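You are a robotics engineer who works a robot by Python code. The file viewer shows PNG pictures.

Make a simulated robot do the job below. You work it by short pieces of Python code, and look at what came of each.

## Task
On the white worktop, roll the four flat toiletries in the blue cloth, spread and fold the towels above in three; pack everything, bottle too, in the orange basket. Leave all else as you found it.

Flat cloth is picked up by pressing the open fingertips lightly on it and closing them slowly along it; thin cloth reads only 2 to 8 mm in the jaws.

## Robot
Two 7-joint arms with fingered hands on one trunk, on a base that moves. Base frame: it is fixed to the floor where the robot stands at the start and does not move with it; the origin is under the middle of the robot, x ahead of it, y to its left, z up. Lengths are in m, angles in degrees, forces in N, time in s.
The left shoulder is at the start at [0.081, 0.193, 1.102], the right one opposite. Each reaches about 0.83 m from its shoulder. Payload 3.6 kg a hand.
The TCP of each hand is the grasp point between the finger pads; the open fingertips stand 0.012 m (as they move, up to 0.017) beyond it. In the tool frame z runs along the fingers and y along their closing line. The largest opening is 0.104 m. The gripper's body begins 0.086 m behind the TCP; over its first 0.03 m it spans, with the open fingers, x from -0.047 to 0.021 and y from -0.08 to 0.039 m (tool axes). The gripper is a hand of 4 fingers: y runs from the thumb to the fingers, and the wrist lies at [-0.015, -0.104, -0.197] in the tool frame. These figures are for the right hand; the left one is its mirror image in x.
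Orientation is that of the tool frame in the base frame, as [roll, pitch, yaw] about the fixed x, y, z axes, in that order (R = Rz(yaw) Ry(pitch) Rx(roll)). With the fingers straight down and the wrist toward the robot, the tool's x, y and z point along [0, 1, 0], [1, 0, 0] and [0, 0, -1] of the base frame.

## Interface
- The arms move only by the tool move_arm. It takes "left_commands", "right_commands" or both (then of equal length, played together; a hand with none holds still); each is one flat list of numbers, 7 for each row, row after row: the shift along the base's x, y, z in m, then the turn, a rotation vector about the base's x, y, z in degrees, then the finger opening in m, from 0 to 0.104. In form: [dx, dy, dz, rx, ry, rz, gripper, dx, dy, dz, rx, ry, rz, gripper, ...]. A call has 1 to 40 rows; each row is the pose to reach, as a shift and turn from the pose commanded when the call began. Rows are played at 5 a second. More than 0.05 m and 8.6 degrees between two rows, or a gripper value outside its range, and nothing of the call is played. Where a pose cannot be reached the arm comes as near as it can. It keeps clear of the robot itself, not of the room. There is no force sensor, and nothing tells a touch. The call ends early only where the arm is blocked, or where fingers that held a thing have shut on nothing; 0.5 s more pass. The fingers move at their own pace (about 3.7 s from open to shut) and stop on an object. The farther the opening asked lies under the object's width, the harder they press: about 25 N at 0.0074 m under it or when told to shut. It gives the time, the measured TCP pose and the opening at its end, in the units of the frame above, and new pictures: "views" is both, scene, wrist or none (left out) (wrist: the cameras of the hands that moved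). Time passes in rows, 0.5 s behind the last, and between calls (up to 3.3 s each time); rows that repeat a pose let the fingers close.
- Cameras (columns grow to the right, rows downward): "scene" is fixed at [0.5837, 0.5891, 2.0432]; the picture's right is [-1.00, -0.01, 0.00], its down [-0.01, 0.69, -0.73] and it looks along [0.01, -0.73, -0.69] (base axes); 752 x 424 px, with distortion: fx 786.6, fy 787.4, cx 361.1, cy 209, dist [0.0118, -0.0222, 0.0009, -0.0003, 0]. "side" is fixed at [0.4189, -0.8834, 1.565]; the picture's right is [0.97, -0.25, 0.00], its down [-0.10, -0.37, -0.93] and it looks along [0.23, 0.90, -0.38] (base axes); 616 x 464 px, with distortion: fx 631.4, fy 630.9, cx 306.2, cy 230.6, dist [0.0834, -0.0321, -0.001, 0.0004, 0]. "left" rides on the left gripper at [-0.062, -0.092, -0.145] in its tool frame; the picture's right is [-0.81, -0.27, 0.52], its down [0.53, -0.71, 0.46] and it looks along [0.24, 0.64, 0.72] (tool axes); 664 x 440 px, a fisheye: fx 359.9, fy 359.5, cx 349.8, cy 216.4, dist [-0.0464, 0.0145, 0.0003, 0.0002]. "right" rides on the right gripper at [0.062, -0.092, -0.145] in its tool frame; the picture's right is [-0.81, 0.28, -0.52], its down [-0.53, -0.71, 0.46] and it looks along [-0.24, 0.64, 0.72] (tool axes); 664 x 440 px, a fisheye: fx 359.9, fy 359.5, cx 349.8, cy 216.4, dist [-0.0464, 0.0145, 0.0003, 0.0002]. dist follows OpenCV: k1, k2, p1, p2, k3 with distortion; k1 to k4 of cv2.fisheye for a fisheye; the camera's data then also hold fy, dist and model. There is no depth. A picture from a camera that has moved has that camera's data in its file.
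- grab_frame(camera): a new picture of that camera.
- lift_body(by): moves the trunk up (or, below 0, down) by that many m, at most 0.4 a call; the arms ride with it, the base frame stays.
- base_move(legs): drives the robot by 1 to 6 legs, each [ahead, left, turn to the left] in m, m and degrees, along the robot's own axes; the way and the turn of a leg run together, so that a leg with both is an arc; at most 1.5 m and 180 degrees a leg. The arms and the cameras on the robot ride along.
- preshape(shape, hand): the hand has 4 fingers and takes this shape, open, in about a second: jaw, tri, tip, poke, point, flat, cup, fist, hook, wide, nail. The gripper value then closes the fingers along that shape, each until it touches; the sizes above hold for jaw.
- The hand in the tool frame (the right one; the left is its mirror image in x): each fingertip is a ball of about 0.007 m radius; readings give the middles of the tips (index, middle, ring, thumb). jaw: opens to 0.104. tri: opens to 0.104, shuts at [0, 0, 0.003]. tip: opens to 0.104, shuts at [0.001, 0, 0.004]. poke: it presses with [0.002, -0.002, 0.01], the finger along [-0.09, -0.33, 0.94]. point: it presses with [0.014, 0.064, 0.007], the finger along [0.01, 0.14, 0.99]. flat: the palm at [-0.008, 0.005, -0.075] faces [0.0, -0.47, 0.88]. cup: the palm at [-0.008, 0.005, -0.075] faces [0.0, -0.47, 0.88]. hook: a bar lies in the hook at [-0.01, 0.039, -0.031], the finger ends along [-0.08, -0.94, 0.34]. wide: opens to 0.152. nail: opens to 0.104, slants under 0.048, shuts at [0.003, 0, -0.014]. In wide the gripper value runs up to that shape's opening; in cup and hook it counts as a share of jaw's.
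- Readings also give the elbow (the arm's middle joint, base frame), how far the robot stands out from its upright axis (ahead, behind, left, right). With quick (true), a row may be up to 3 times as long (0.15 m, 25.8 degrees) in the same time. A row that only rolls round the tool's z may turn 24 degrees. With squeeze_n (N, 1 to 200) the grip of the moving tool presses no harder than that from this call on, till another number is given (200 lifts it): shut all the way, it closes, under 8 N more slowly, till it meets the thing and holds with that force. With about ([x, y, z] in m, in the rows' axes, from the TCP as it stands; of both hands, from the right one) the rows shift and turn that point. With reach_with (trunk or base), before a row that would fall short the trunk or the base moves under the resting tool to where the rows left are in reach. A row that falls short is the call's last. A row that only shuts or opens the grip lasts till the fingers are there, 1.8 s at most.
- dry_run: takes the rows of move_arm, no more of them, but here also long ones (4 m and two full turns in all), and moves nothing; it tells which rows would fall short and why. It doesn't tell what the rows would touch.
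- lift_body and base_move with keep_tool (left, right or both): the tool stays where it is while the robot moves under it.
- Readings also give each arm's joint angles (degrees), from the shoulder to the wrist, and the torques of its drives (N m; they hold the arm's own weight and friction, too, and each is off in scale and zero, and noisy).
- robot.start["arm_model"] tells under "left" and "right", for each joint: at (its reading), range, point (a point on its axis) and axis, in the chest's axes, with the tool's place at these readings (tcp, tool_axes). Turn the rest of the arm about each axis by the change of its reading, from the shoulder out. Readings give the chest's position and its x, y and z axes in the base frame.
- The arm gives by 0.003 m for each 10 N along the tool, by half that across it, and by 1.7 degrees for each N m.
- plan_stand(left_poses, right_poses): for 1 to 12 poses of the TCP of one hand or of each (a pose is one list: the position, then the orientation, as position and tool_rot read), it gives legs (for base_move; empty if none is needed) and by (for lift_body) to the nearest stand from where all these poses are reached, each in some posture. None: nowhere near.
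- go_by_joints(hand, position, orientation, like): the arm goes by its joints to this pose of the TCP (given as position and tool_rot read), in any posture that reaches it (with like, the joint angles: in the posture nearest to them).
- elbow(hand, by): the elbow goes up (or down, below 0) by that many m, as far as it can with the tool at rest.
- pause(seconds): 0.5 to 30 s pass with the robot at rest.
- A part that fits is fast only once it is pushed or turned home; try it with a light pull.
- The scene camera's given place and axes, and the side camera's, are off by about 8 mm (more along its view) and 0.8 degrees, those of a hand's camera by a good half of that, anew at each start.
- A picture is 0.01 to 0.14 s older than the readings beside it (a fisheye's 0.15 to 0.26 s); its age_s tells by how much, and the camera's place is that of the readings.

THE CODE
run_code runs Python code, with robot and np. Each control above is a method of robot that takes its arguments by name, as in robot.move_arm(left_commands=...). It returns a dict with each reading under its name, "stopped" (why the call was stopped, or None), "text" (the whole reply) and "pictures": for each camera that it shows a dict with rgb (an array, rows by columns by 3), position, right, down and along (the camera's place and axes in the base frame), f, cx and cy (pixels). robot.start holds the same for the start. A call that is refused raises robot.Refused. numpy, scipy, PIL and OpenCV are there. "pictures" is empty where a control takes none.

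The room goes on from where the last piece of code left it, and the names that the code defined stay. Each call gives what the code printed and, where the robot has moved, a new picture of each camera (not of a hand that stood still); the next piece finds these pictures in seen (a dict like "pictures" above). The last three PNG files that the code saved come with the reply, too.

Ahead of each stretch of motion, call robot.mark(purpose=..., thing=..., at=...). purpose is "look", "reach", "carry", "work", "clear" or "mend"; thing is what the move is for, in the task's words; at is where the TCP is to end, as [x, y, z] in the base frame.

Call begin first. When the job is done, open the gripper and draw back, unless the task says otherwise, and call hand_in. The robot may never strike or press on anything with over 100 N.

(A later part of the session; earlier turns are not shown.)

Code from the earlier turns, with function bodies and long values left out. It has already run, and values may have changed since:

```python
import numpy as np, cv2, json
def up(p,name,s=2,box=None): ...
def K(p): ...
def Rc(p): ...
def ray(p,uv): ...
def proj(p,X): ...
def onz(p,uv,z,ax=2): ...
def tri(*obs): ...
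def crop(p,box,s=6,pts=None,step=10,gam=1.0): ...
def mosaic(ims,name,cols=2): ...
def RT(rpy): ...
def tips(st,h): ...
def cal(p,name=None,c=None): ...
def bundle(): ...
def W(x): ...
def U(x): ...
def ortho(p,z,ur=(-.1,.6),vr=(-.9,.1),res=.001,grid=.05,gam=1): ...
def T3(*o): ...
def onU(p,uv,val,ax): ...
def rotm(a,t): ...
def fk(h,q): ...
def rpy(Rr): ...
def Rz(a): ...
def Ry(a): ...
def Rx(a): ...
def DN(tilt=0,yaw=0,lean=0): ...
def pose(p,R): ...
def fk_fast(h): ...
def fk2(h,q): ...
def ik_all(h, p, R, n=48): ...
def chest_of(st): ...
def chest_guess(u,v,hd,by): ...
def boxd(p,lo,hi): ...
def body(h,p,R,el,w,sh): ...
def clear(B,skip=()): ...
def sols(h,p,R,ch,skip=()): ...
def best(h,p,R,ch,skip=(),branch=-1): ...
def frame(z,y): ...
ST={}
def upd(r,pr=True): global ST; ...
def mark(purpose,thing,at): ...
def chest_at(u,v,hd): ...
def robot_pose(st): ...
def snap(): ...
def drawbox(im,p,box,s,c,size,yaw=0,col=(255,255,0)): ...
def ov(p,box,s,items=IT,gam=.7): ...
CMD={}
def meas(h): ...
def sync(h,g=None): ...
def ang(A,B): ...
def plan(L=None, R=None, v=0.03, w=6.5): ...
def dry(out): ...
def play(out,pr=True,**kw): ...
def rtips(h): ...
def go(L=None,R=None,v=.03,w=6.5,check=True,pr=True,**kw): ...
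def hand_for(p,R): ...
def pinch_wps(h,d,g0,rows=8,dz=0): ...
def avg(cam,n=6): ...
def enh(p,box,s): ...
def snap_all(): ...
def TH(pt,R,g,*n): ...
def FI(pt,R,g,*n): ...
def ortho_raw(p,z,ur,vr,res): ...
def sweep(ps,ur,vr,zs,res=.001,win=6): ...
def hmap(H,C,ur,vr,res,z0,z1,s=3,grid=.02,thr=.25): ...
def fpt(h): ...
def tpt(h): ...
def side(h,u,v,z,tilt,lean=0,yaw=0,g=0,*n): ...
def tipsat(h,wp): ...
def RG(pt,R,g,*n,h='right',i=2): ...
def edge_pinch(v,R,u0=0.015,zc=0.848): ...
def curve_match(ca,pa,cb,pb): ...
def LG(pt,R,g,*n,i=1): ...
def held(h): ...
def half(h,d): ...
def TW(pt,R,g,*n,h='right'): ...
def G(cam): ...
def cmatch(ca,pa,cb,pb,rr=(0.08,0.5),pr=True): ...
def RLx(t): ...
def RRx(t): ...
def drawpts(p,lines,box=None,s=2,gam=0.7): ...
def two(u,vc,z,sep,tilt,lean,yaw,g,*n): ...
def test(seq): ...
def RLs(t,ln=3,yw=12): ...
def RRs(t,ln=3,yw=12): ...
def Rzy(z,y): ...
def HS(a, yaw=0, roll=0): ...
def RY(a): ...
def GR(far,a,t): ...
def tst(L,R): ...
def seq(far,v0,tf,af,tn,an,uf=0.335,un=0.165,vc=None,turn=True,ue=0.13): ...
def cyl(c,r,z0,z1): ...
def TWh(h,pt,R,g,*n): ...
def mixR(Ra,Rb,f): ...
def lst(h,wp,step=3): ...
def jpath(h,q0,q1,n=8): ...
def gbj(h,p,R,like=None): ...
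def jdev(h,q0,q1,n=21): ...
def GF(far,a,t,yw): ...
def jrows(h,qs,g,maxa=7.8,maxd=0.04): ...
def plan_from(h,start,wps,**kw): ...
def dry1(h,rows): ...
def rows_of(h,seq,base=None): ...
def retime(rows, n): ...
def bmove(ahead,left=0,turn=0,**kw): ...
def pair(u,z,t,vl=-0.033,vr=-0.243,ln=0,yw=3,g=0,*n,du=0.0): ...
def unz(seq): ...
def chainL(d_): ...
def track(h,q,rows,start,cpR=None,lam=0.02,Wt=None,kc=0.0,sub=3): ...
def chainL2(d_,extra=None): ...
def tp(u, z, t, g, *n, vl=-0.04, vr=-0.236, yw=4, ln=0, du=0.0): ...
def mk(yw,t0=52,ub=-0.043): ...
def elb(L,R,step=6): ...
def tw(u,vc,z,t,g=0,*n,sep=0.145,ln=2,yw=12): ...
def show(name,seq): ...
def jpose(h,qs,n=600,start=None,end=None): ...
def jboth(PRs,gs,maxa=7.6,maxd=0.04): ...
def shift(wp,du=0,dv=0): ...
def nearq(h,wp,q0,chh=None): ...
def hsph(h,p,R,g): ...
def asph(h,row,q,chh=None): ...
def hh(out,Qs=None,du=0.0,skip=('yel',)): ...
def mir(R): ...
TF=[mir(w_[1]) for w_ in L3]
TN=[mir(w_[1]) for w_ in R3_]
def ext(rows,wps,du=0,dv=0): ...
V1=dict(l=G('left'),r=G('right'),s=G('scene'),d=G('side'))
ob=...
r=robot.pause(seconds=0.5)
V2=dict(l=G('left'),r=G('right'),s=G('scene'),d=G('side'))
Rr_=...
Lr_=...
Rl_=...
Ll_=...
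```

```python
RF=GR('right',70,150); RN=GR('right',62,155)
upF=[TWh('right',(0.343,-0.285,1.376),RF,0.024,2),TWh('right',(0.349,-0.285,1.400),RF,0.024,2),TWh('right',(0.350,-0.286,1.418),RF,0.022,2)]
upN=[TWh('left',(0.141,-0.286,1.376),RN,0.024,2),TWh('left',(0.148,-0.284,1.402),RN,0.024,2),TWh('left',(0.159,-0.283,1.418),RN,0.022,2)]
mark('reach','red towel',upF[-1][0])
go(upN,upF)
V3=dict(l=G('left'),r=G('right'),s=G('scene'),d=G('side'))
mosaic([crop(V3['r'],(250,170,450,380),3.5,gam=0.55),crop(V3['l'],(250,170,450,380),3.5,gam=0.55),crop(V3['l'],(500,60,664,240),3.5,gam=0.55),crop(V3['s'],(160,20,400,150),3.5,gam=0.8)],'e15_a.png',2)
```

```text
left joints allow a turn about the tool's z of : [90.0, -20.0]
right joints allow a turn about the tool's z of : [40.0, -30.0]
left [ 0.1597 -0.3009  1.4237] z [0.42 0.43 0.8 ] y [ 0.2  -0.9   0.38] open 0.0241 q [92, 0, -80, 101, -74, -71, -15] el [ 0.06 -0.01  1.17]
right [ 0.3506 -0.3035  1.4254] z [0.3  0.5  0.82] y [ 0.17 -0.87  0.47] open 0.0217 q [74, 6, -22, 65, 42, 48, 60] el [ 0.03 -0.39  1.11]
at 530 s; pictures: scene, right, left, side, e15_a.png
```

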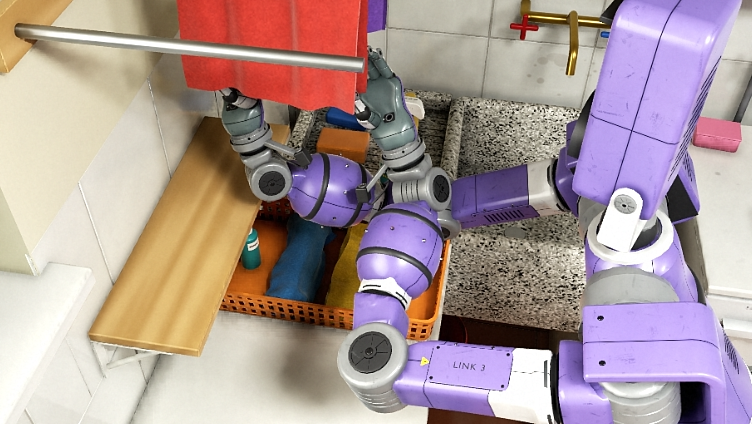

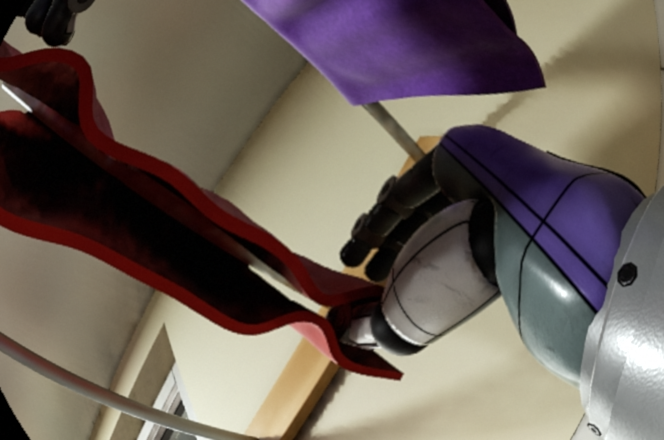

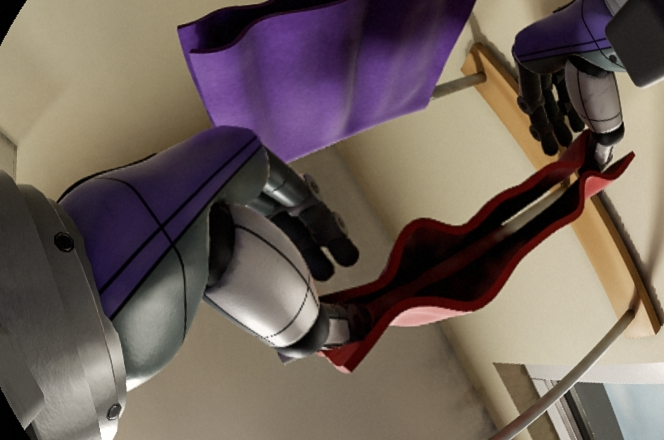

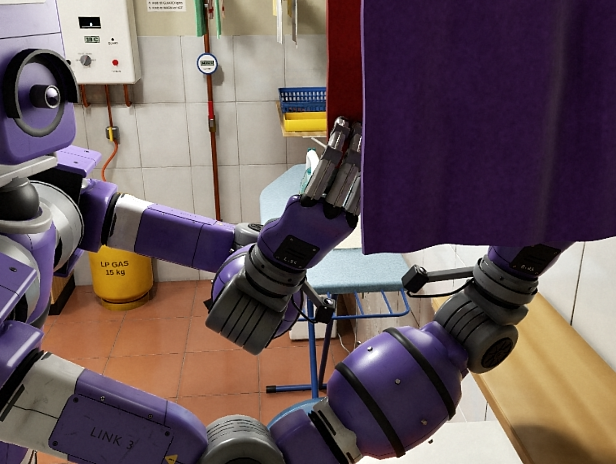

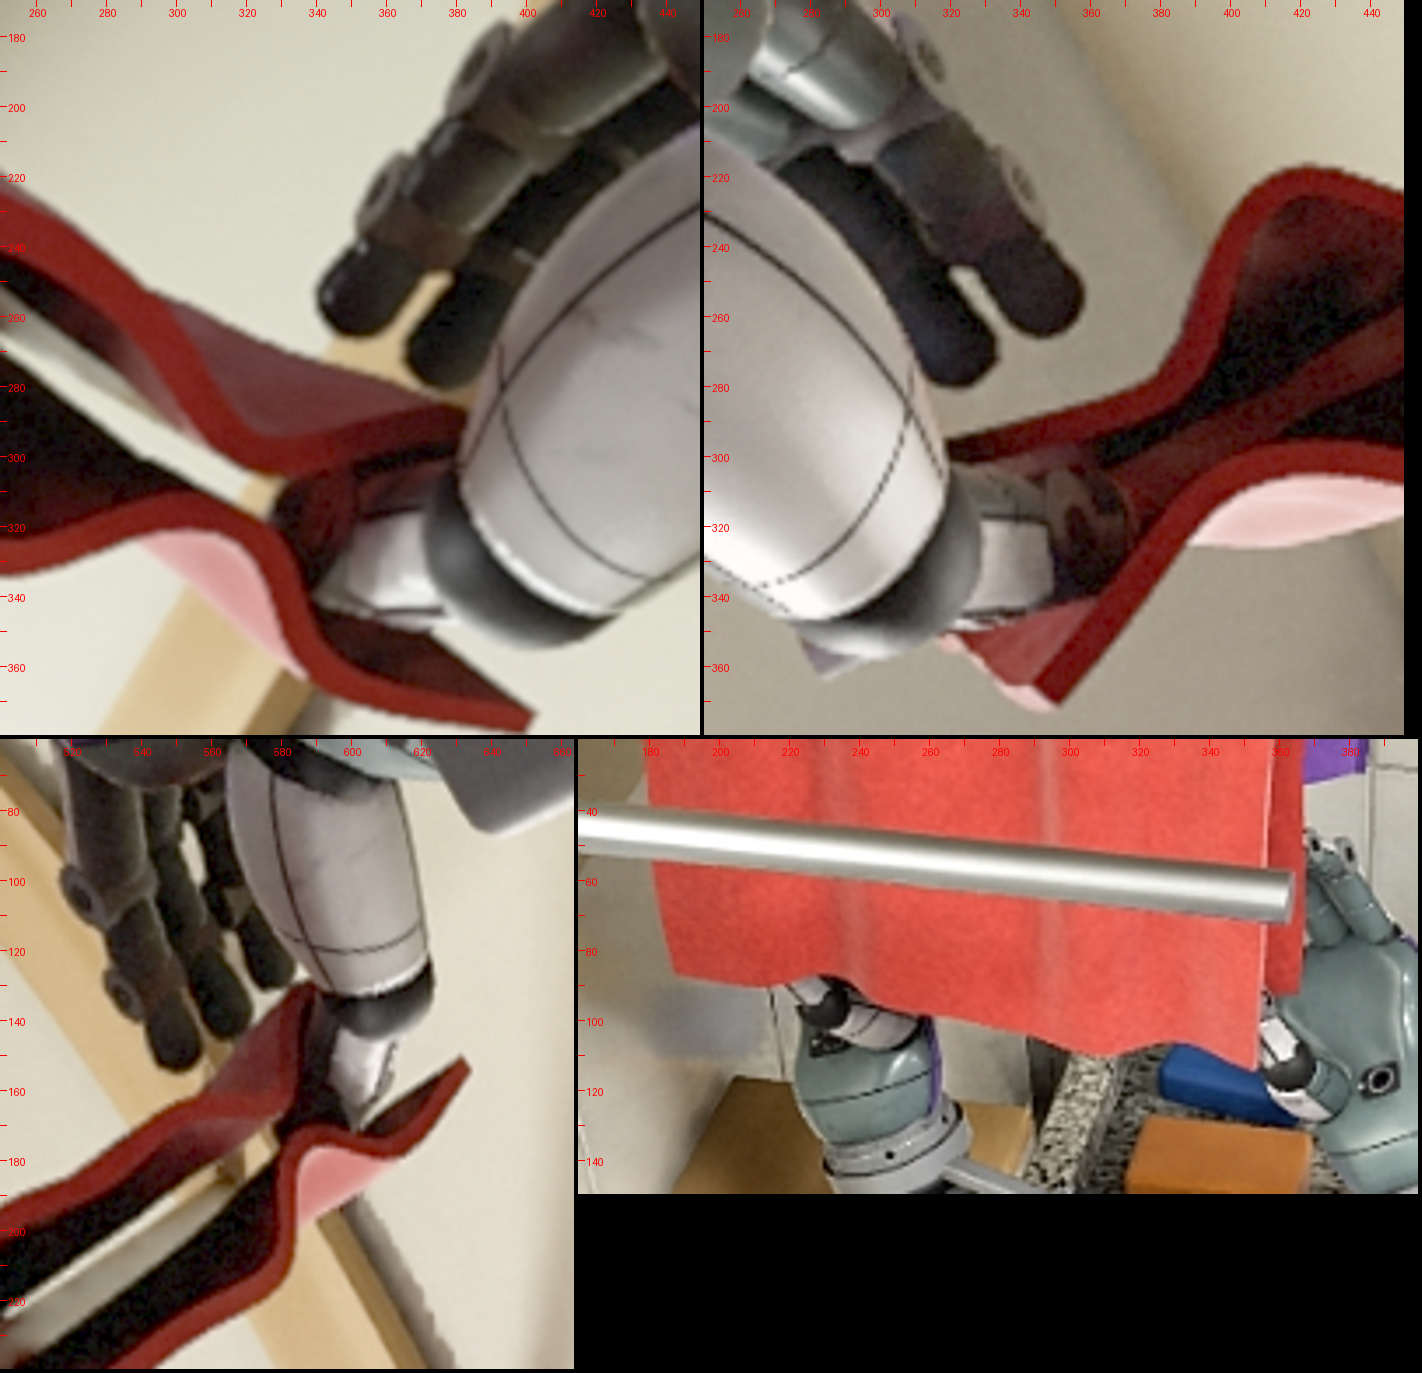

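```python
clF=[TWh('right',(0.349,-0.289,1.419),RF,0.0,5),TWh('right',(0.349,-0.289,1.419),RF,0.0,2)]
clN=[TWh('left',(0.160,-0.283,1.419),RN,0.0,5),TWh('left',(0.160,-0.283,1.419),RN,0.0,2)]
go(clN,clF,squeeze_n=18)
print(held('left'),held('right'))
turnF=[(p,R_,0) for p,R_ in zip([(0.331,-0.325,1.412),(0.283,-0.343,1.388),(0.225,-0.346,1.363),(0.17,-0.340,1.345)],TF)]
turnN=[(p,R_,0) for p,R_ in zip([(0.150,-0.252,1.408),(0.144,-0.200,1.388),(0.155,-0.158,1.363),(0.17,-0.138,1.345)],TN)]
print([round(np.linalg.norm(np.array(a[0])-b[0]),3) for a,b in zip(turnF,turnN)])
out=plan(turnN,turnF,v=0.025)
res,Qs=hh(out,skip=('yel','red'))
for r_ in res[::2]: print([float(x) if not isinstance(x,str) else x for x in r_],Qs['left'][r_[0]].round().astype(int),Qs['right'][r_[0]].round().astype(int))
print(dry(out).split('left fingertips')[0][:400])
```

```text
left joints allow a turn about the tool's z of : [90.0, -20.0]
right joints allow a turn about the tool's z of : [40.0, -30.0]
left [ 0.1584 -0.2915  1.4203] z [0.42 0.43 0.8 ] y [ 0.2  -0.9   0.38] open 0.0 q [91, 1, -80, 103, -74, -71, -15] el [0.06 0.   1.17]
right [ 0.3473 -0.2974  1.4216] z [0.3  0.5  0.81] y [ 0.17 -0.87  0.47] open 0.0 q [74, 6, -22, 66, 42, 49, 60] el [ 0.03 -0.38  1.1 ]
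0.0145 0.0135
[np.float64(0.195), np.float64(0.199), np.float64(0.201), np.float64(0.202)]
[0.0, 0.018, 0.098, 'pur', 0.054, 'shelf'] [ 90   1 -80 102 -78 -72  -8] [ 73   7 -23  66  40  48  57]
[2.0, 0.031, 0.123, 'pur', 0.055, 'shelf'] [ 89   3 -80 104 -84 -75   6] [ 71  12 -22  71  37  47  53]
[4.0, 0.05, 0.152, 'pur', 0.042, 'pur'] [ 87   6 -80 107 -89 -78  19] [ 67  16 -20  78  35  44  46]
[6.0, 0.045, 0.184, 'pur', 0.036, 'pur'] [ 85  10 -80 111 -91 -81  31] [ 60  20 -17  88  32  39  37]
[8.0, 0.042, 0.212, 'pur', 0.038, 'pur'] [ 83  13 -79 115 -92 -83  42] [ 53  21 -13  98  29  33  27]
[10.0, 0.041, 0.228, 'shelf', 0.041, 'pur'] [ 81  17 -79 119 -90 -84  52] [ 47  20  -8 108  27  25  19]
[12.0, 0.042, 0.239, 'shelf', 0.047, 'pur'] [ 79  21 -78 123 -87 -85  63] [ 40  18  -4 117  23  18  11]
[14.0, 0.046, 0.243, 'table', 0.059, 'pur'] [ 78  28 -77 127 -83 -82  75] [ 33  12  -1 129  19   9   3]
[16.0, 0.054, 0.249, 'table', 0.071, 'pur'] [ 78  34 -76 130 -78 -77  87] [ 28   5   0 136  12   1  -4]
every row is in reach
at 533 s; pictures: scene, right, left, side
```

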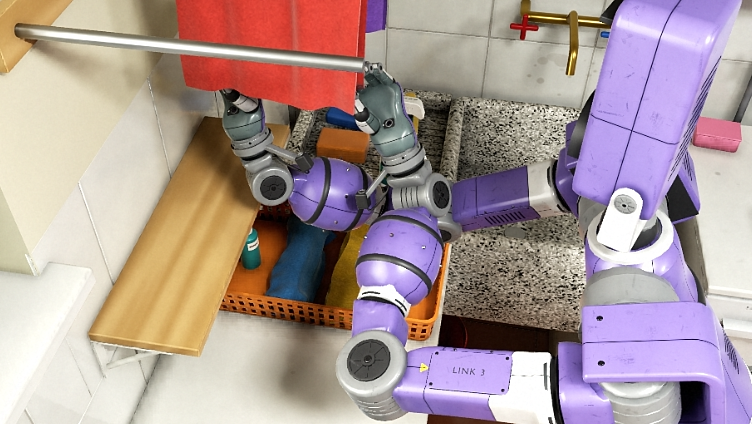

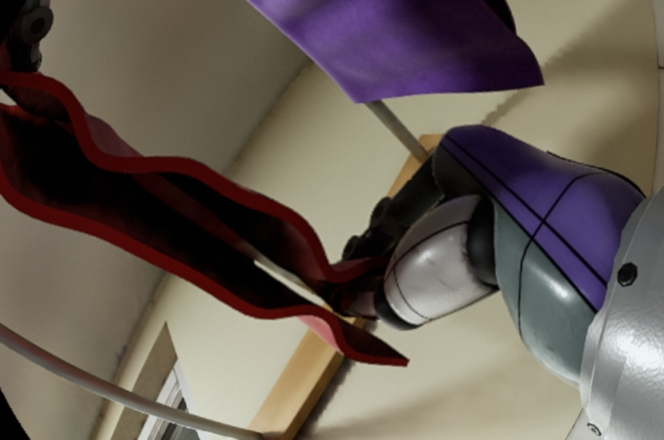

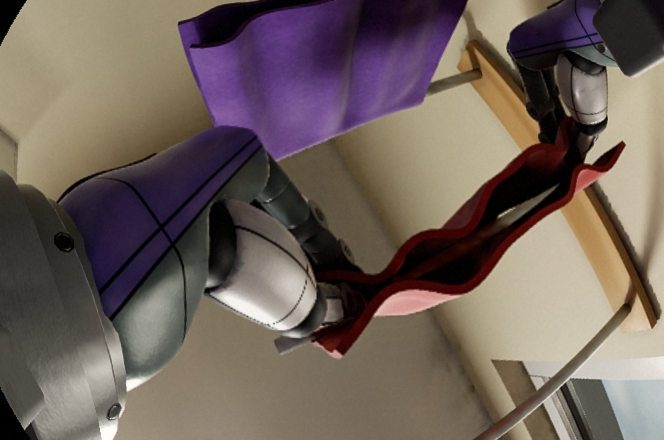

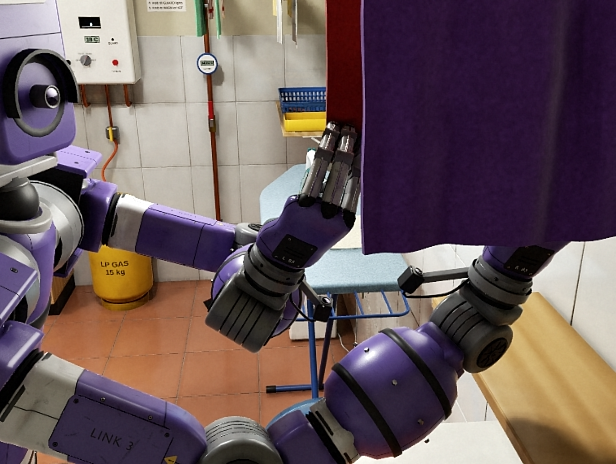

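```python
mark('carry','red towel',(0.17,-0.34,1.345))
play(out)
print(held('left'),held('right'))
```

```text
left joints allow a turn about the tool's z of : [80.0, -160.0]
right joints allow a turn about the tool's z of : [20.0, -100.0]
left [ 0.1674 -0.1376  1.3456] z [ 0.93 -0.1   0.34] y [-0.34  0.04  0.94] open 0.0 q [78, 34, -77, 130, -78, -78, 87] el [-0.    0.18  1.13]
right [ 0.1679 -0.3401  1.3461] z [0.94 0.1  0.34] y [-0.34 -0.04  0.94] open 0.0 q [28, 5, 0, 136, 12, 1, -4] el [-0.16 -0.39  0.96]
0.0107 0.0114
at 538 s; pictures: scene, right, left, side
```

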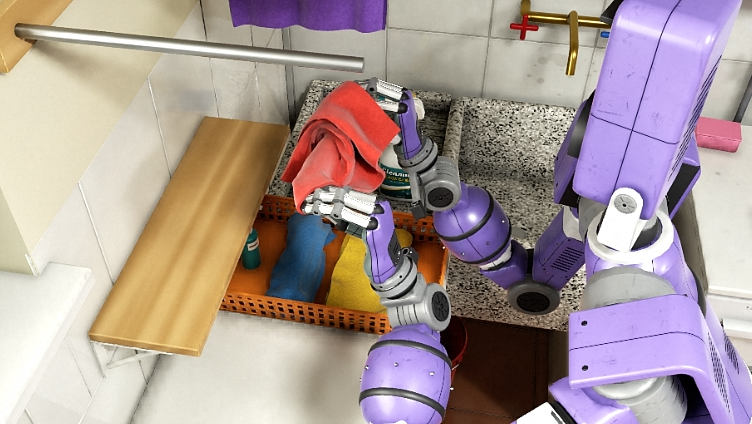

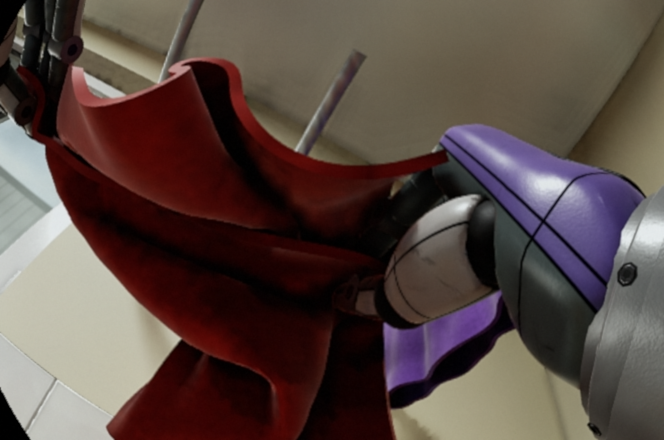

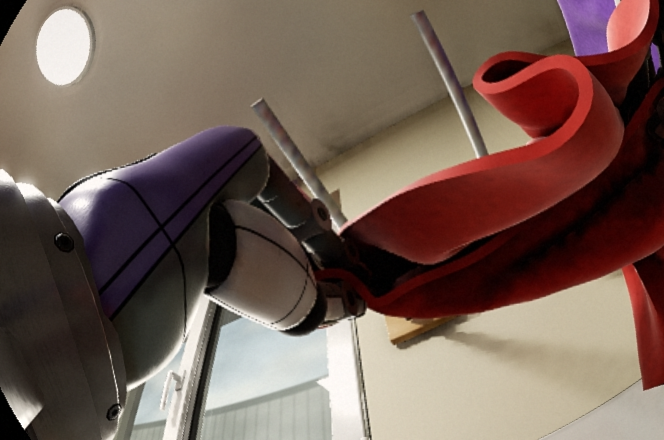

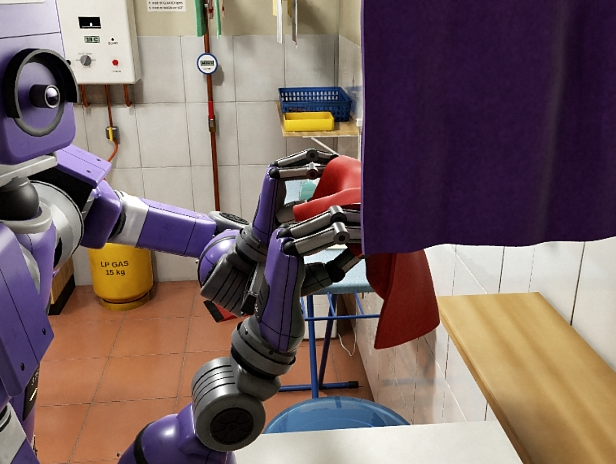

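```python
V4=dict(l=G('left'),r=G('right'),s=G('scene'),d=G('side'))
mosaic([crop(V4['s'],(260,60,450,240),4,gam=0.8),crop(V4['d'],(250,130,460,360),3.2,gam=0.7),crop(V4['r'],(0,0,520,440),1.5,gam=0.5,step=20),crop(V4['l'],(240,0,664,440),1.5,gam=0.5,step=20)],'e16_a.png',2)
print(rtips('left').round(3),rtips('right').round(3))
```

```text
[[ 0.17  -0.145  1.349]
 [ 0.172 -0.126  1.347]
 [ 0.17  -0.11   1.345]
 [ 0.174 -0.138  1.338]] [[ 0.171 -0.332  1.353]
 [ 0.171 -0.351  1.35 ]
 [ 0.171 -0.368  1.345]
 [ 0.174 -0.339  1.341]]
at 540 s; pictures: e16_a.png
```

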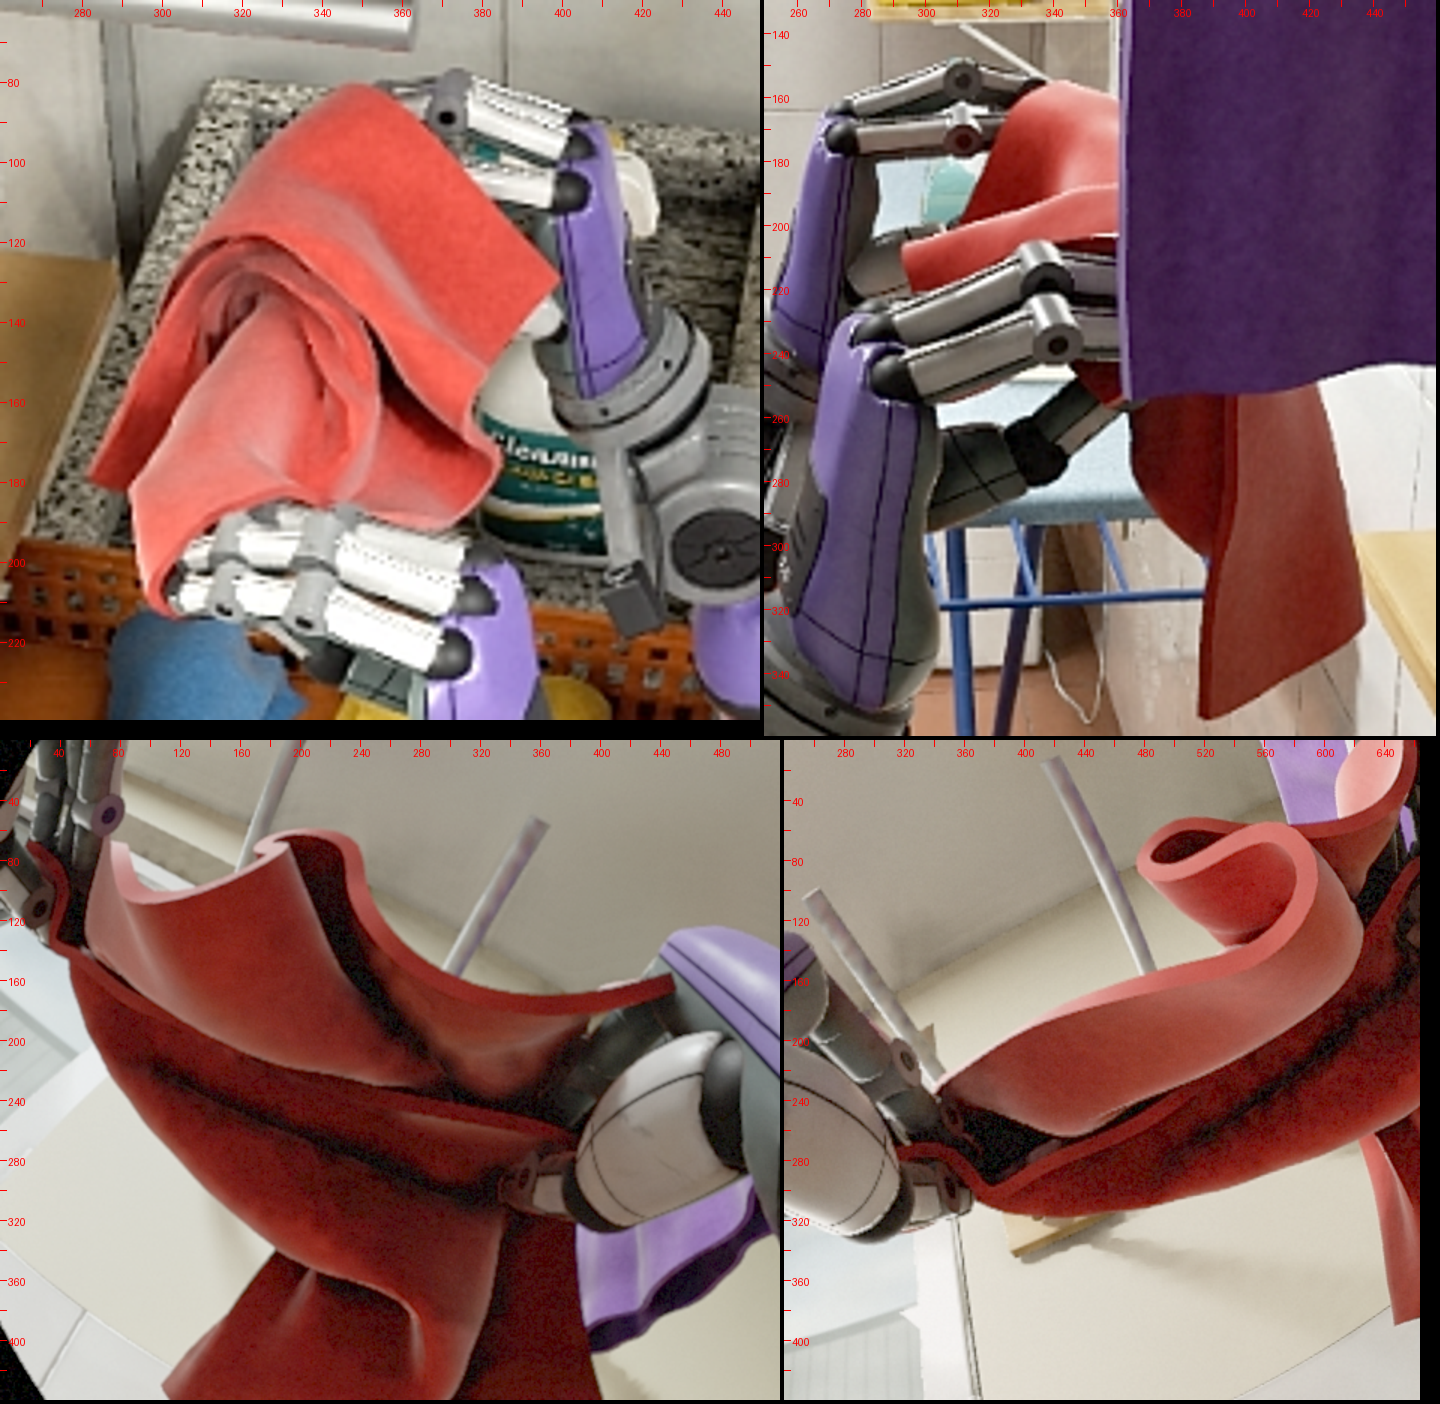

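```python
def pr2(u,vc,z,t,yw=4,g=0,*n,sep=0.202,ln=0): return two(u,vc,z,sep,t,ln,yw,g,*n)
desc=[pr2(0.20,-0.21,1.28,85,8),pr2(0.225,-0.16,1.13,52,8),pr2(0.235,-0.136,0.925,30,5)]
lay=[pr2(0.29,-0.136,0.885,16,3),pr2(0.345,-0.136,0.864,5,3),pr2(0.356,-0.136,0.857,4,3)]
ff=[pr2(u,-0.136,z,t,4) for u,z,t in ((0.340,.895,12),(0.295,.928,24),(0.24,.938,34),(0.19,.922,42),(0.156,.89,45),(0.142,.864,45))]
out=plan(*unz(desc+lay+ff))
res,Qs=hh(out,skip=('yel','red','table','basket'))
for r_ in res[::3]: print([float(x) if not isinstance(x,str) else x for x in r_],Qs['left'][r_[0]].round().astype(int),Qs['right'][r_[0]].round().astype(int))
print(tst(*unz(desc+lay+ff)))
```

```text
[0.0, 0.059, 0.251, 'shelf', 0.073, 'pur'] [ 78  35 -75 134 -70 -78  83] [ 28   4   0 140  12  -9  -4]
[3.0, 0.076, 0.196, 'shelf', 0.116, 'pur'] [ 76  43 -73 139 -50 -77  82] [ 27   1  -2 142  10 -29  -4]
[6.0, 0.08, 0.137, 'shelf', 0.137, 'shelf'] [ 74  50 -72 141 -34 -76  83] [ 25  -4  -6 142   4 -44  -5]
[9.0, 0.081, 0.088, 'shelf', 0.088, 'shelf'] [ 73  55 -73 138 -20 -72  84] [ 24  -8  -9 137  -2 -55  -5]
[12.0, 0.072, 0.087, 'shelf', 0.087, 'shelf'] [ 67  55 -77 131 -21 -67  88] [ 17 -10 -10 129  -6 -50  -5]
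[15.0, 0.062, 0.115, 'shelf', 0.114, 'shelf'] [ 64  52 -80 121 -18 -63  90] [ 15 -12 -10 118 -10 -46  -3]
[18.0, 0.049, 0.114, 'shelf', 0.113, 'shelf'] [ 69  46 -81 107   0 -58  83] [ 25 -15  -6 104 -13 -54  -2]
[21.0, 0.042, 0.063, 'shelf', 0.06, 'shelf'] [ 81  32 -84  76  32 -48  61] [ 49 -14   1  71 -13 -61   1]
[24.0, 0.048, 0.07, 'shelf', 0.067, 'shelf'] [ 80  37 -83  86  22 -50  68] [ 45 -15  -1  82 -12 -60  -2]
[27.0, 0.052, 0.094, 'shelf', 0.093, 'shelf'] [ 68  48 -80 113 -10 -60  86] [ 23 -15  -7 109 -12 -49  -3]
[30.0, 0.055, 0.169, 'shelf', 0.168, 'shelf'] [ 53  52 -83 122 -42 -68 100] [  1 -12 -11 119 -13 -25  -2]
[33.0, 0.055, 0.245, 'shelf', 0.215, 'sink'] [ 44  50 -88 115 -59 -72 110] [ -9 -11  -9 112 -13  -5  -1]
every row is in reach
at 540 s; pictures: scene, side
```

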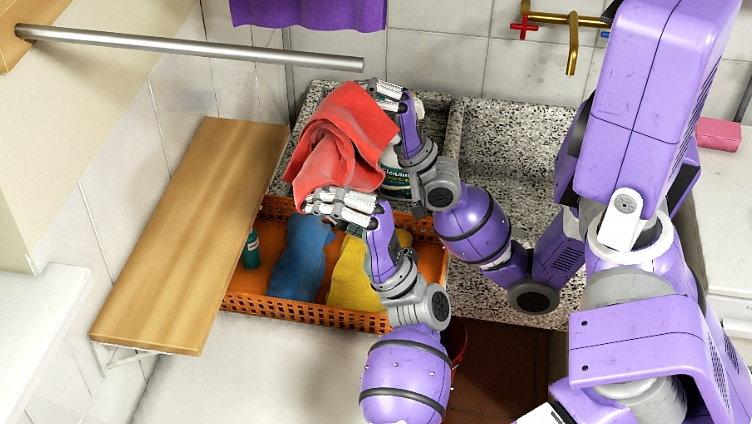

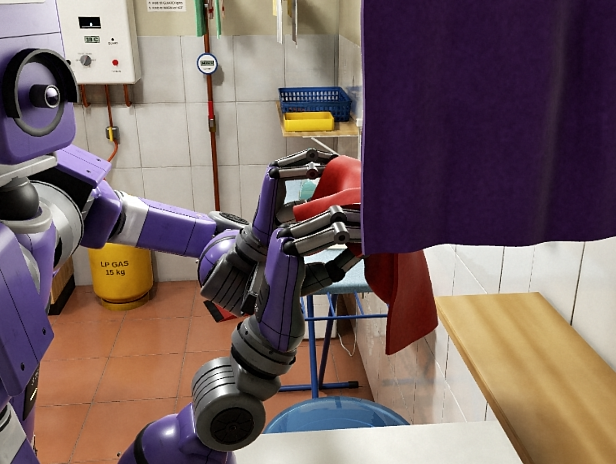

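```python
d1=[pr2(0.20,-0.215,1.32,78,8),pr2(0.21,-0.17,1.23,48,8)]
d2=[pr2(0.222,-0.14,1.08,36,6),pr2(0.245,-0.136,0.925,30,5)]
t_=tst(*unz(d1+d2+lay+ff)); print(t_)
assert 'every row' in t_
mark('carry','red towel',(-0.04,-0.27,1.23))
u0=CMD['left'][0][0]
r=bmove(-0.245)
DB=meas('left')[0][0]-u0; print('DB',DB)
def sh2(seq,du,dv=0): return [(shift(a,du,dv),shift(b,du,dv)) for a,b in seq]
go(*unz(sh2(d1,DB)))
print(held('left'),held('right'))
```

```text
left hand would fall short: row 6, 7 (row 6: joint 4 at its end (1 is at the shoulder); short by 0.02 m and 6.0 degrees; another posture of the arm reaches the last pose; with reach_with the robot looks for a place from which the rows are in reach) right hand would fall short: row 3, 4, 5, 6, 7, 8, 9, 10, 11, 12 (row 3: joint 4 at its end (1 is at the shoulder); short by 0.006 m and 4.0 degrees; another posture of th
Traceback (most recent call last):
  File "code265", line 5, in <module>
    assert 'every row' in t_
           ^^^^^^^^^^^^^^^^^
AssertionError
at 540 s; pictures: scene, side
```

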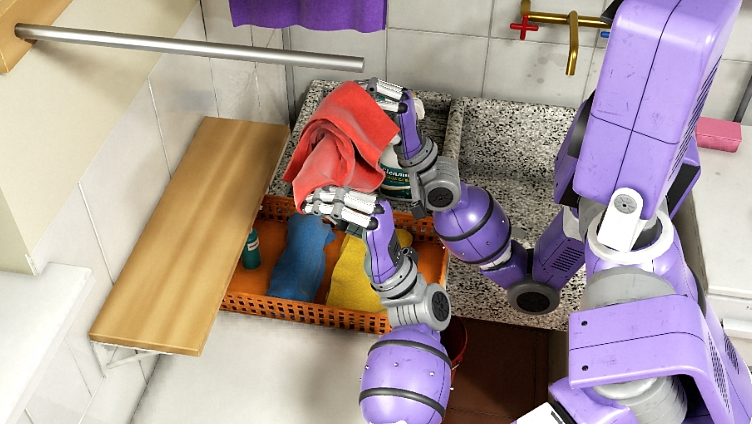

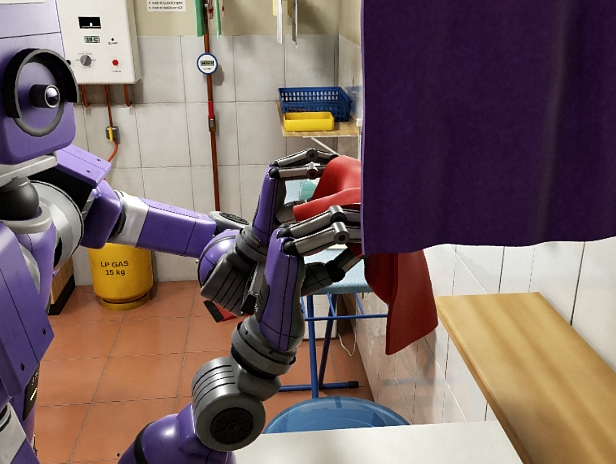

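```python
print(U(np.zeros(3)))
for d1 in ([pr2(0.22,-0.215,1.31,80,8),pr2(0.235,-0.17,1.20,50,8)],[pr2(0.23,-0.215,1.31,82,8),pr2(0.245,-0.17,1.20,50,8)],[pr2(0.22,-0.21,1.28,82,8),pr2(0.235,-0.16,1.15,50,8)]):
    d2=[pr2(0.24,-0.14,1.06,36,6),pr2(0.26,-0.136,0.925,30,5)]
    t_=tst(*unz(d1+d2+lay+ff)); print(t_[:200])
    if 'every row' in t_: break
else: raise Exception('none')
mark('carry','red towel',(-0.03,-0.27,1.2))
u0=CMD['left'][0][0]
r=bmove(-0.26)
DB=meas('left')[0][0]-u0; print('DB',DB)
def sh2(seq,du,dv=0): return [(shift(a,du,dv),shift(b,du,dv)) for a,b in seq]
go(*unz(sh2(d1,DB)))
print(held('left'),held('right'))
```

```text
[-0.5062 -0.091   0.    ]
every row is in reach 
left [-0.0959 -0.1372  1.3455] z [ 0.93 -0.1   0.34] y [-0.34  0.04  0.94] open 0.0 q [78, 34, -77, 130, -78, -78, 87] el [-0.26  0.18  1.13]
right [-0.0963 -0.3394  1.3458] z [0.94 0.09 0.34] y [-0.34 -0.04  0.94] open 0.0 q [28, 5, 0, 136, 12, 1, -4] el [-0.43 -0.38  0.96]
base [-0.55   -0.1635] -10.6
DB -0.2659416817803622
left joints allow a turn about the tool's z of : [310.0, -90.0]
right joints allow a turn about the tool's z of : [50.0, -300.0]
left [-0.0316 -0.0694  1.2005] z [ 0.76 -0.11 -0.64] y [ 0.64 -0.09  0.77] open 0.0 q [82, 51, -64, 139, -1, -77, 74] el [-0.3   0.25  1.17]
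right [-0.0303 -0.271   1.1997] z [ 0.76  0.11 -0.64] y [0.63 0.09 0.77] open 0.0 q [45, 13, -17, 138, 0, -74, 19] el [-0.35 -0.42  1.  ]
0.0106 0.0101
at 547 s; pictures: scene, right, left, side
```

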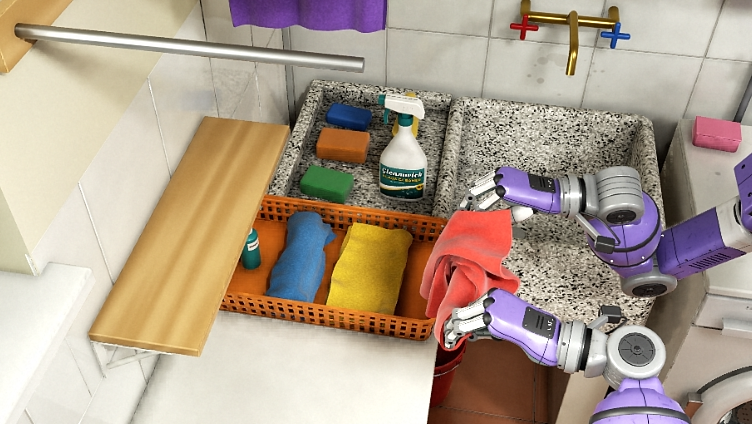

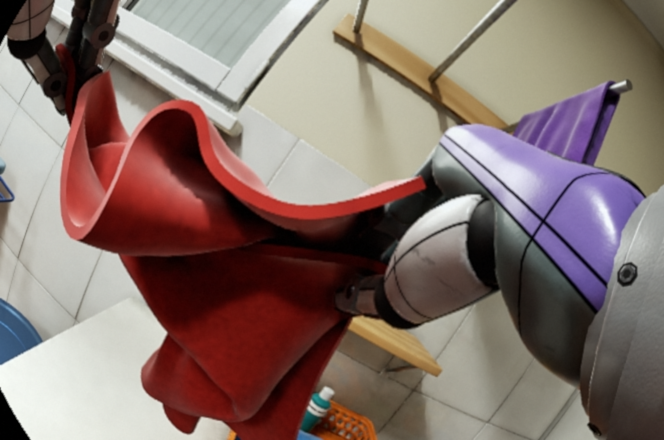

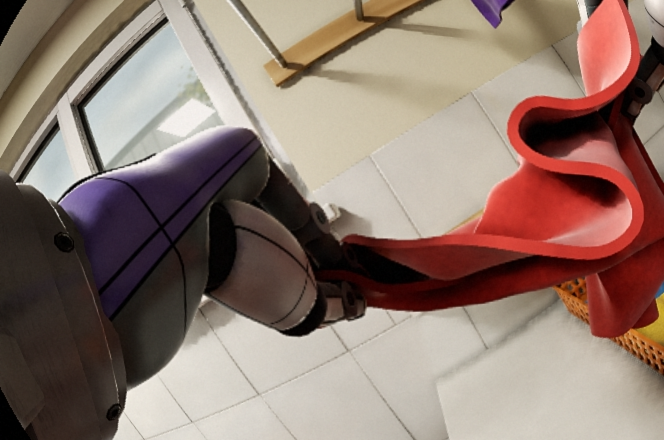

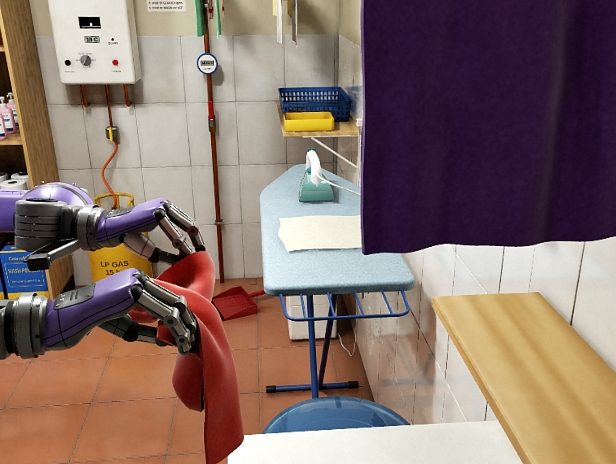

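```python
def rowsof(seq): 
    L,R=unz(seq); return {'left':[(np.array(w_[0],float),w_[1],w_[2]) for w_ in L],'right':[(np.array(w_[0],float),w_[1],w_[2]) for w_ in R]}
fl=[pr2(-0.022,-0.165,1.225,55,8),pr2(0.0,-0.155,1.275,62,8),pr2(0.045,-0.145,1.335,69,8),pr2(0.11,-0.14,1.385,75,8),pr2(0.17,-0.14,1.42,78,8),
    pr2(0.065,-0.14,1.33,57,8),pr2(-0.02,-0.14,1.275,48,8),pr2(-0.02,-0.14,1.275,48,8),pr2(-0.02,-0.14,1.275,48,8),pr2(-0.02,-0.14,1.275,48,8)]
out=rowsof(fl); print(dry(out).split('left fingertips')[0][:400])
res,Qs=hh(out,skip=('yel','red')); print([[float(x) if not isinstance(x,str) else x for x in r_] for r_ in res[:7]]); print(Qs['left'][:7].round(),Qs['right'][:7].round())
```

```text
every row is in reach

[[0.0, 0.081, 0.352, 'shelf', 0.134, 'sink'], [1.0, 0.081, 0.353, 'shelf', 0.156, 'sink'], [2.0, 0.08, 0.348, 'shelf', 0.191, 'sink'], [3.0, 0.079, 0.335, 'shelf', 0.172, 'pur'], [4.0, 0.078, 0.31, 'wall', 0.158, 'pur'], [5.0, 0.081, 0.33, 'shelf', 0.186, 'pur'], [6.0, 0.081, 0.369, 'shelf', 0.194, 'sink']]
[[ 82.  51. -63. 138.  -4. -74.  74.]
 [ 85.  52. -60. 134.  -6. -69.  75.]
 [ 90.  49. -58. 123.  -7. -59.  75.]
 [ 94.  42. -57. 106. -12. -47.  76.]
 [ 98.  34. -56.  87. -16. -36.  77.]
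 [100.  49. -62. 117.  13. -61.  68.]
 [ 98.  56. -62. 135.  20. -74.  70.]] [[ 46.  12. -18. 137.  -2. -70.  19.]
 [ 53.  10. -18. 132.  -4. -65.  19.]
 [ 62.   7. -18. 121.  -6. -57.  20.]
 [ 72.   4. -17. 103.  -7. -43.  21.]
 [ 82.   2. -16.  84.  -7. -31.  21.]
 [ 71.   7. -19. 114.   1. -70.  19.]
 [ 64.   8. -21. 132.   1. -90.  20.]]
at 548 s; pictures: scene, side
```

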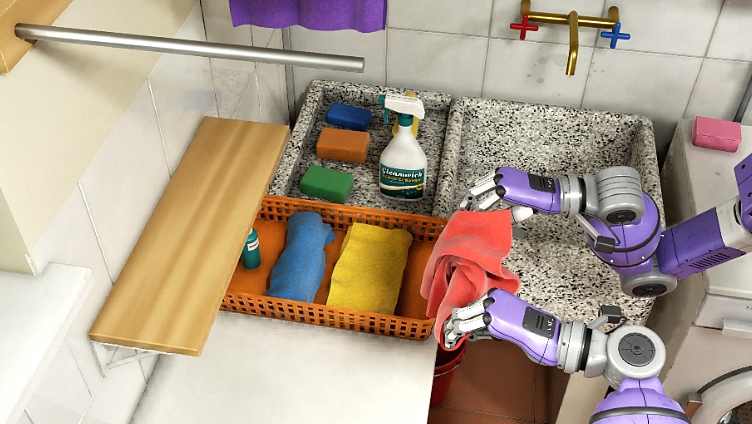

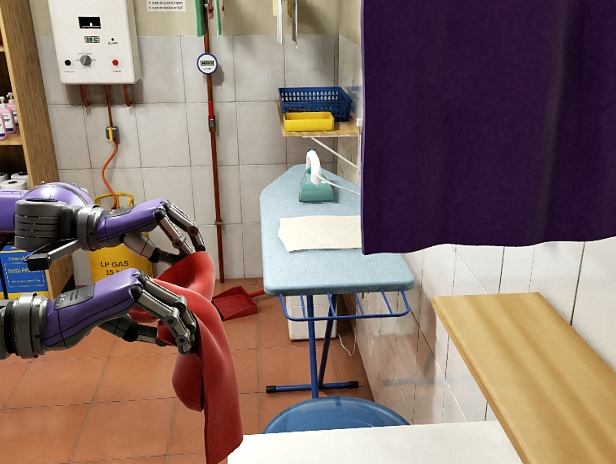

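```python
k=dict(sep=0.198)
fl=[pr2(-0.022,-0.165,1.225,54,8,**k),pr2(0.0,-0.155,1.275,59,8,**k),pr2(0.045,-0.145,1.335,63,8,**k),pr2(0.11,-0.14,1.385,66,8,**k),pr2(0.17,-0.14,1.42,67,8,**k),
    pr2(0.065,-0.14,1.335,57,8,**k),pr2(-0.02,-0.14,1.275,52,8,**k)]+[pr2(-0.02,-0.14,1.275,52,8,**k)]*3
out=rowsof(fl); t_=dry(out); assert 'every row is in reach' in t_
mark('mend','red towel',(-0.02,-0.24,1.275))
play(out,quick=True)
print(held('left'),held('right'))
```

```text
left joints allow a turn about the tool's z of : [260.0, -40.0]
right joints allow a turn about the tool's z of : [80.0, -260.0]
left [-0.021  -0.0406  1.2752] z [ 0.78 -0.11 -0.61] y [ 0.61 -0.09  0.79] open 0.0 q [93, 56, -60, 137, 13, -74, 71] el [-0.31  0.27  1.22]
right [-0.02   -0.2387  1.2749] z [ 0.78  0.11 -0.61] y [0.61 0.09 0.79] open 0.0 q [68, 22, -32, 134, 2, -85, 37] el [-0.27 -0.46  1.09]
0.0106 0.0101
at 551 s; pictures: scene, right, left, side
```

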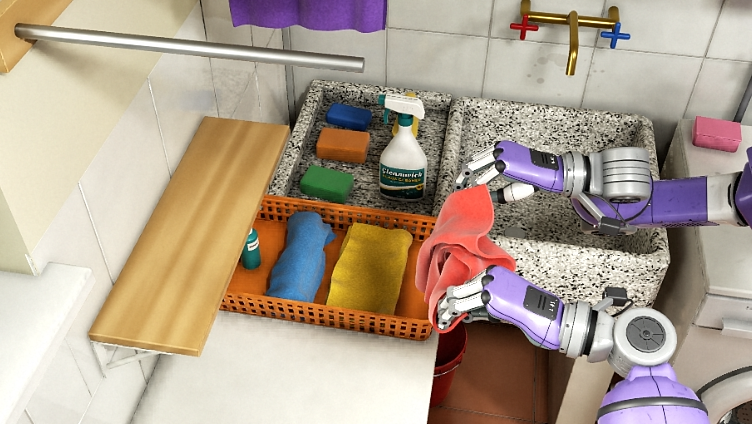

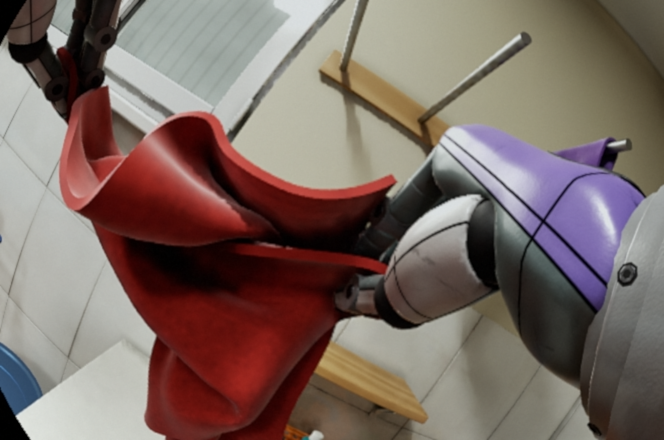

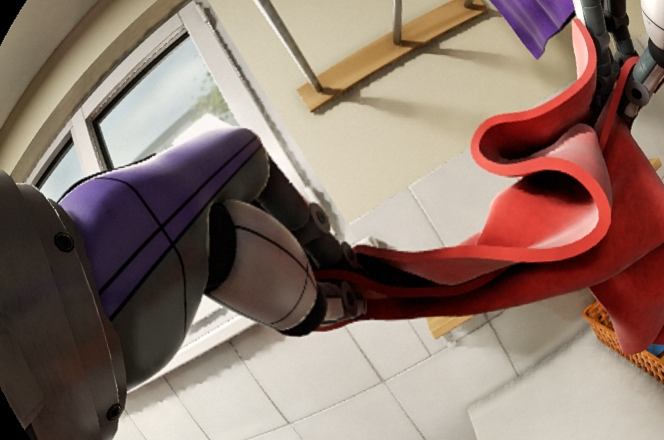

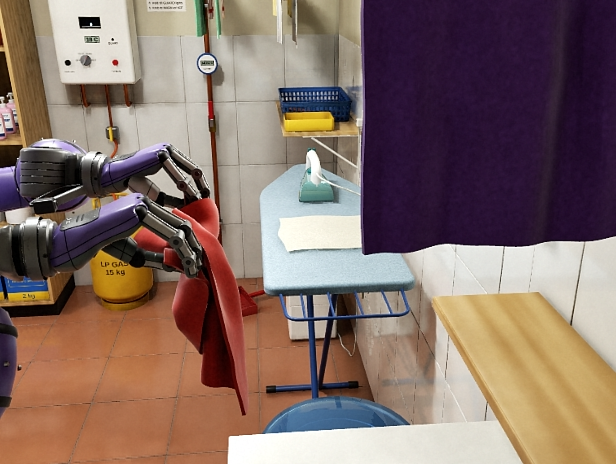

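```python
fl=[pr2(u,-0.14,z,t,8,**k) for u,z,t in ((0.11,1.335,58),(0.243,1.398,64),(0.11,1.335,58),(0.0,1.285,53),(-0.02,1.275,52),(-0.02,1.275,52),(-0.02,1.275,52),(-0.02,1.275,52))]
out=rowsof(fl); t_=dry(out); assert 'every row is in reach' in t_
res,Qs=hh(out,skip=('yel','red')); print([[float(x) if not isinstance(x,str) else x for x in r_] for r_ in res[:4]])
t0_=ST['time']
play(out,quick=True)
print(held('left'),held('right'),ST['time']-t0_)
```

```text
[[0.0, 0.077, 0.3, 'shelf', 0.172, 'pur'], [1.0, 0.077, 0.236, 'wall', 0.145, 'pur'], [2.0, 0.077, 0.3, 'shelf', 0.172, 'pur'], [3.0, 0.077, 0.357, 'shelf', 0.187, 'sink']]
left joints allow a turn about the tool's z of : [260.0, -40.0]
right joints allow a turn about the tool's z of : [80.0, -260.0]
left [-0.0206 -0.0405  1.2746] z [ 0.78 -0.11 -0.61] y [ 0.61 -0.08  0.79] open 0.0 q [92, 56, -60, 137, 13, -74, 71] el [-0.31  0.27  1.22]
right [-0.0199 -0.2389  1.2754] z [ 0.78  0.11 -0.61] y [0.61 0.08 0.79] open 0.0 q [68, 22, -32, 134, 2, -85, 38] el [-0.27 -0.46  1.09]
0.0106 0.0101 5.899999999999977
at 557 s; pictures: scene, side
```

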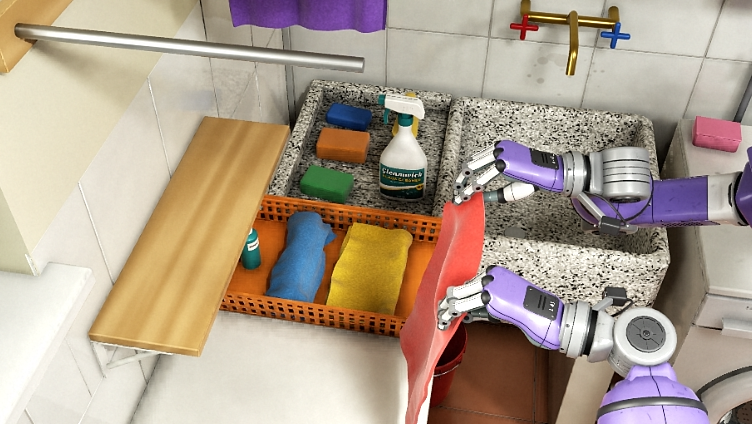

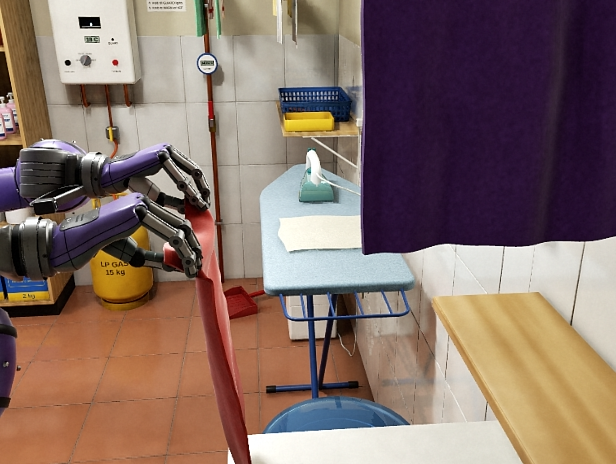

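```python
V4=dict(l=G('left'),r=G('right'),s=G('scene'),d=G('side'))
mosaic([crop(V4['s'],(380,150,540,424),2.2,gam=0.8),crop(V4['d'],(120,160,300,464),2,gam=0.7),crop(V4['r'],(0,0,664,440),1.1,gam=0.6,step=20),crop(V4['l'],(0,0,664,440),1.1,gam=0.6,step=20)],'e17_a.png',2)
```

```text
at 562 s; pictures: e17_a.png
```

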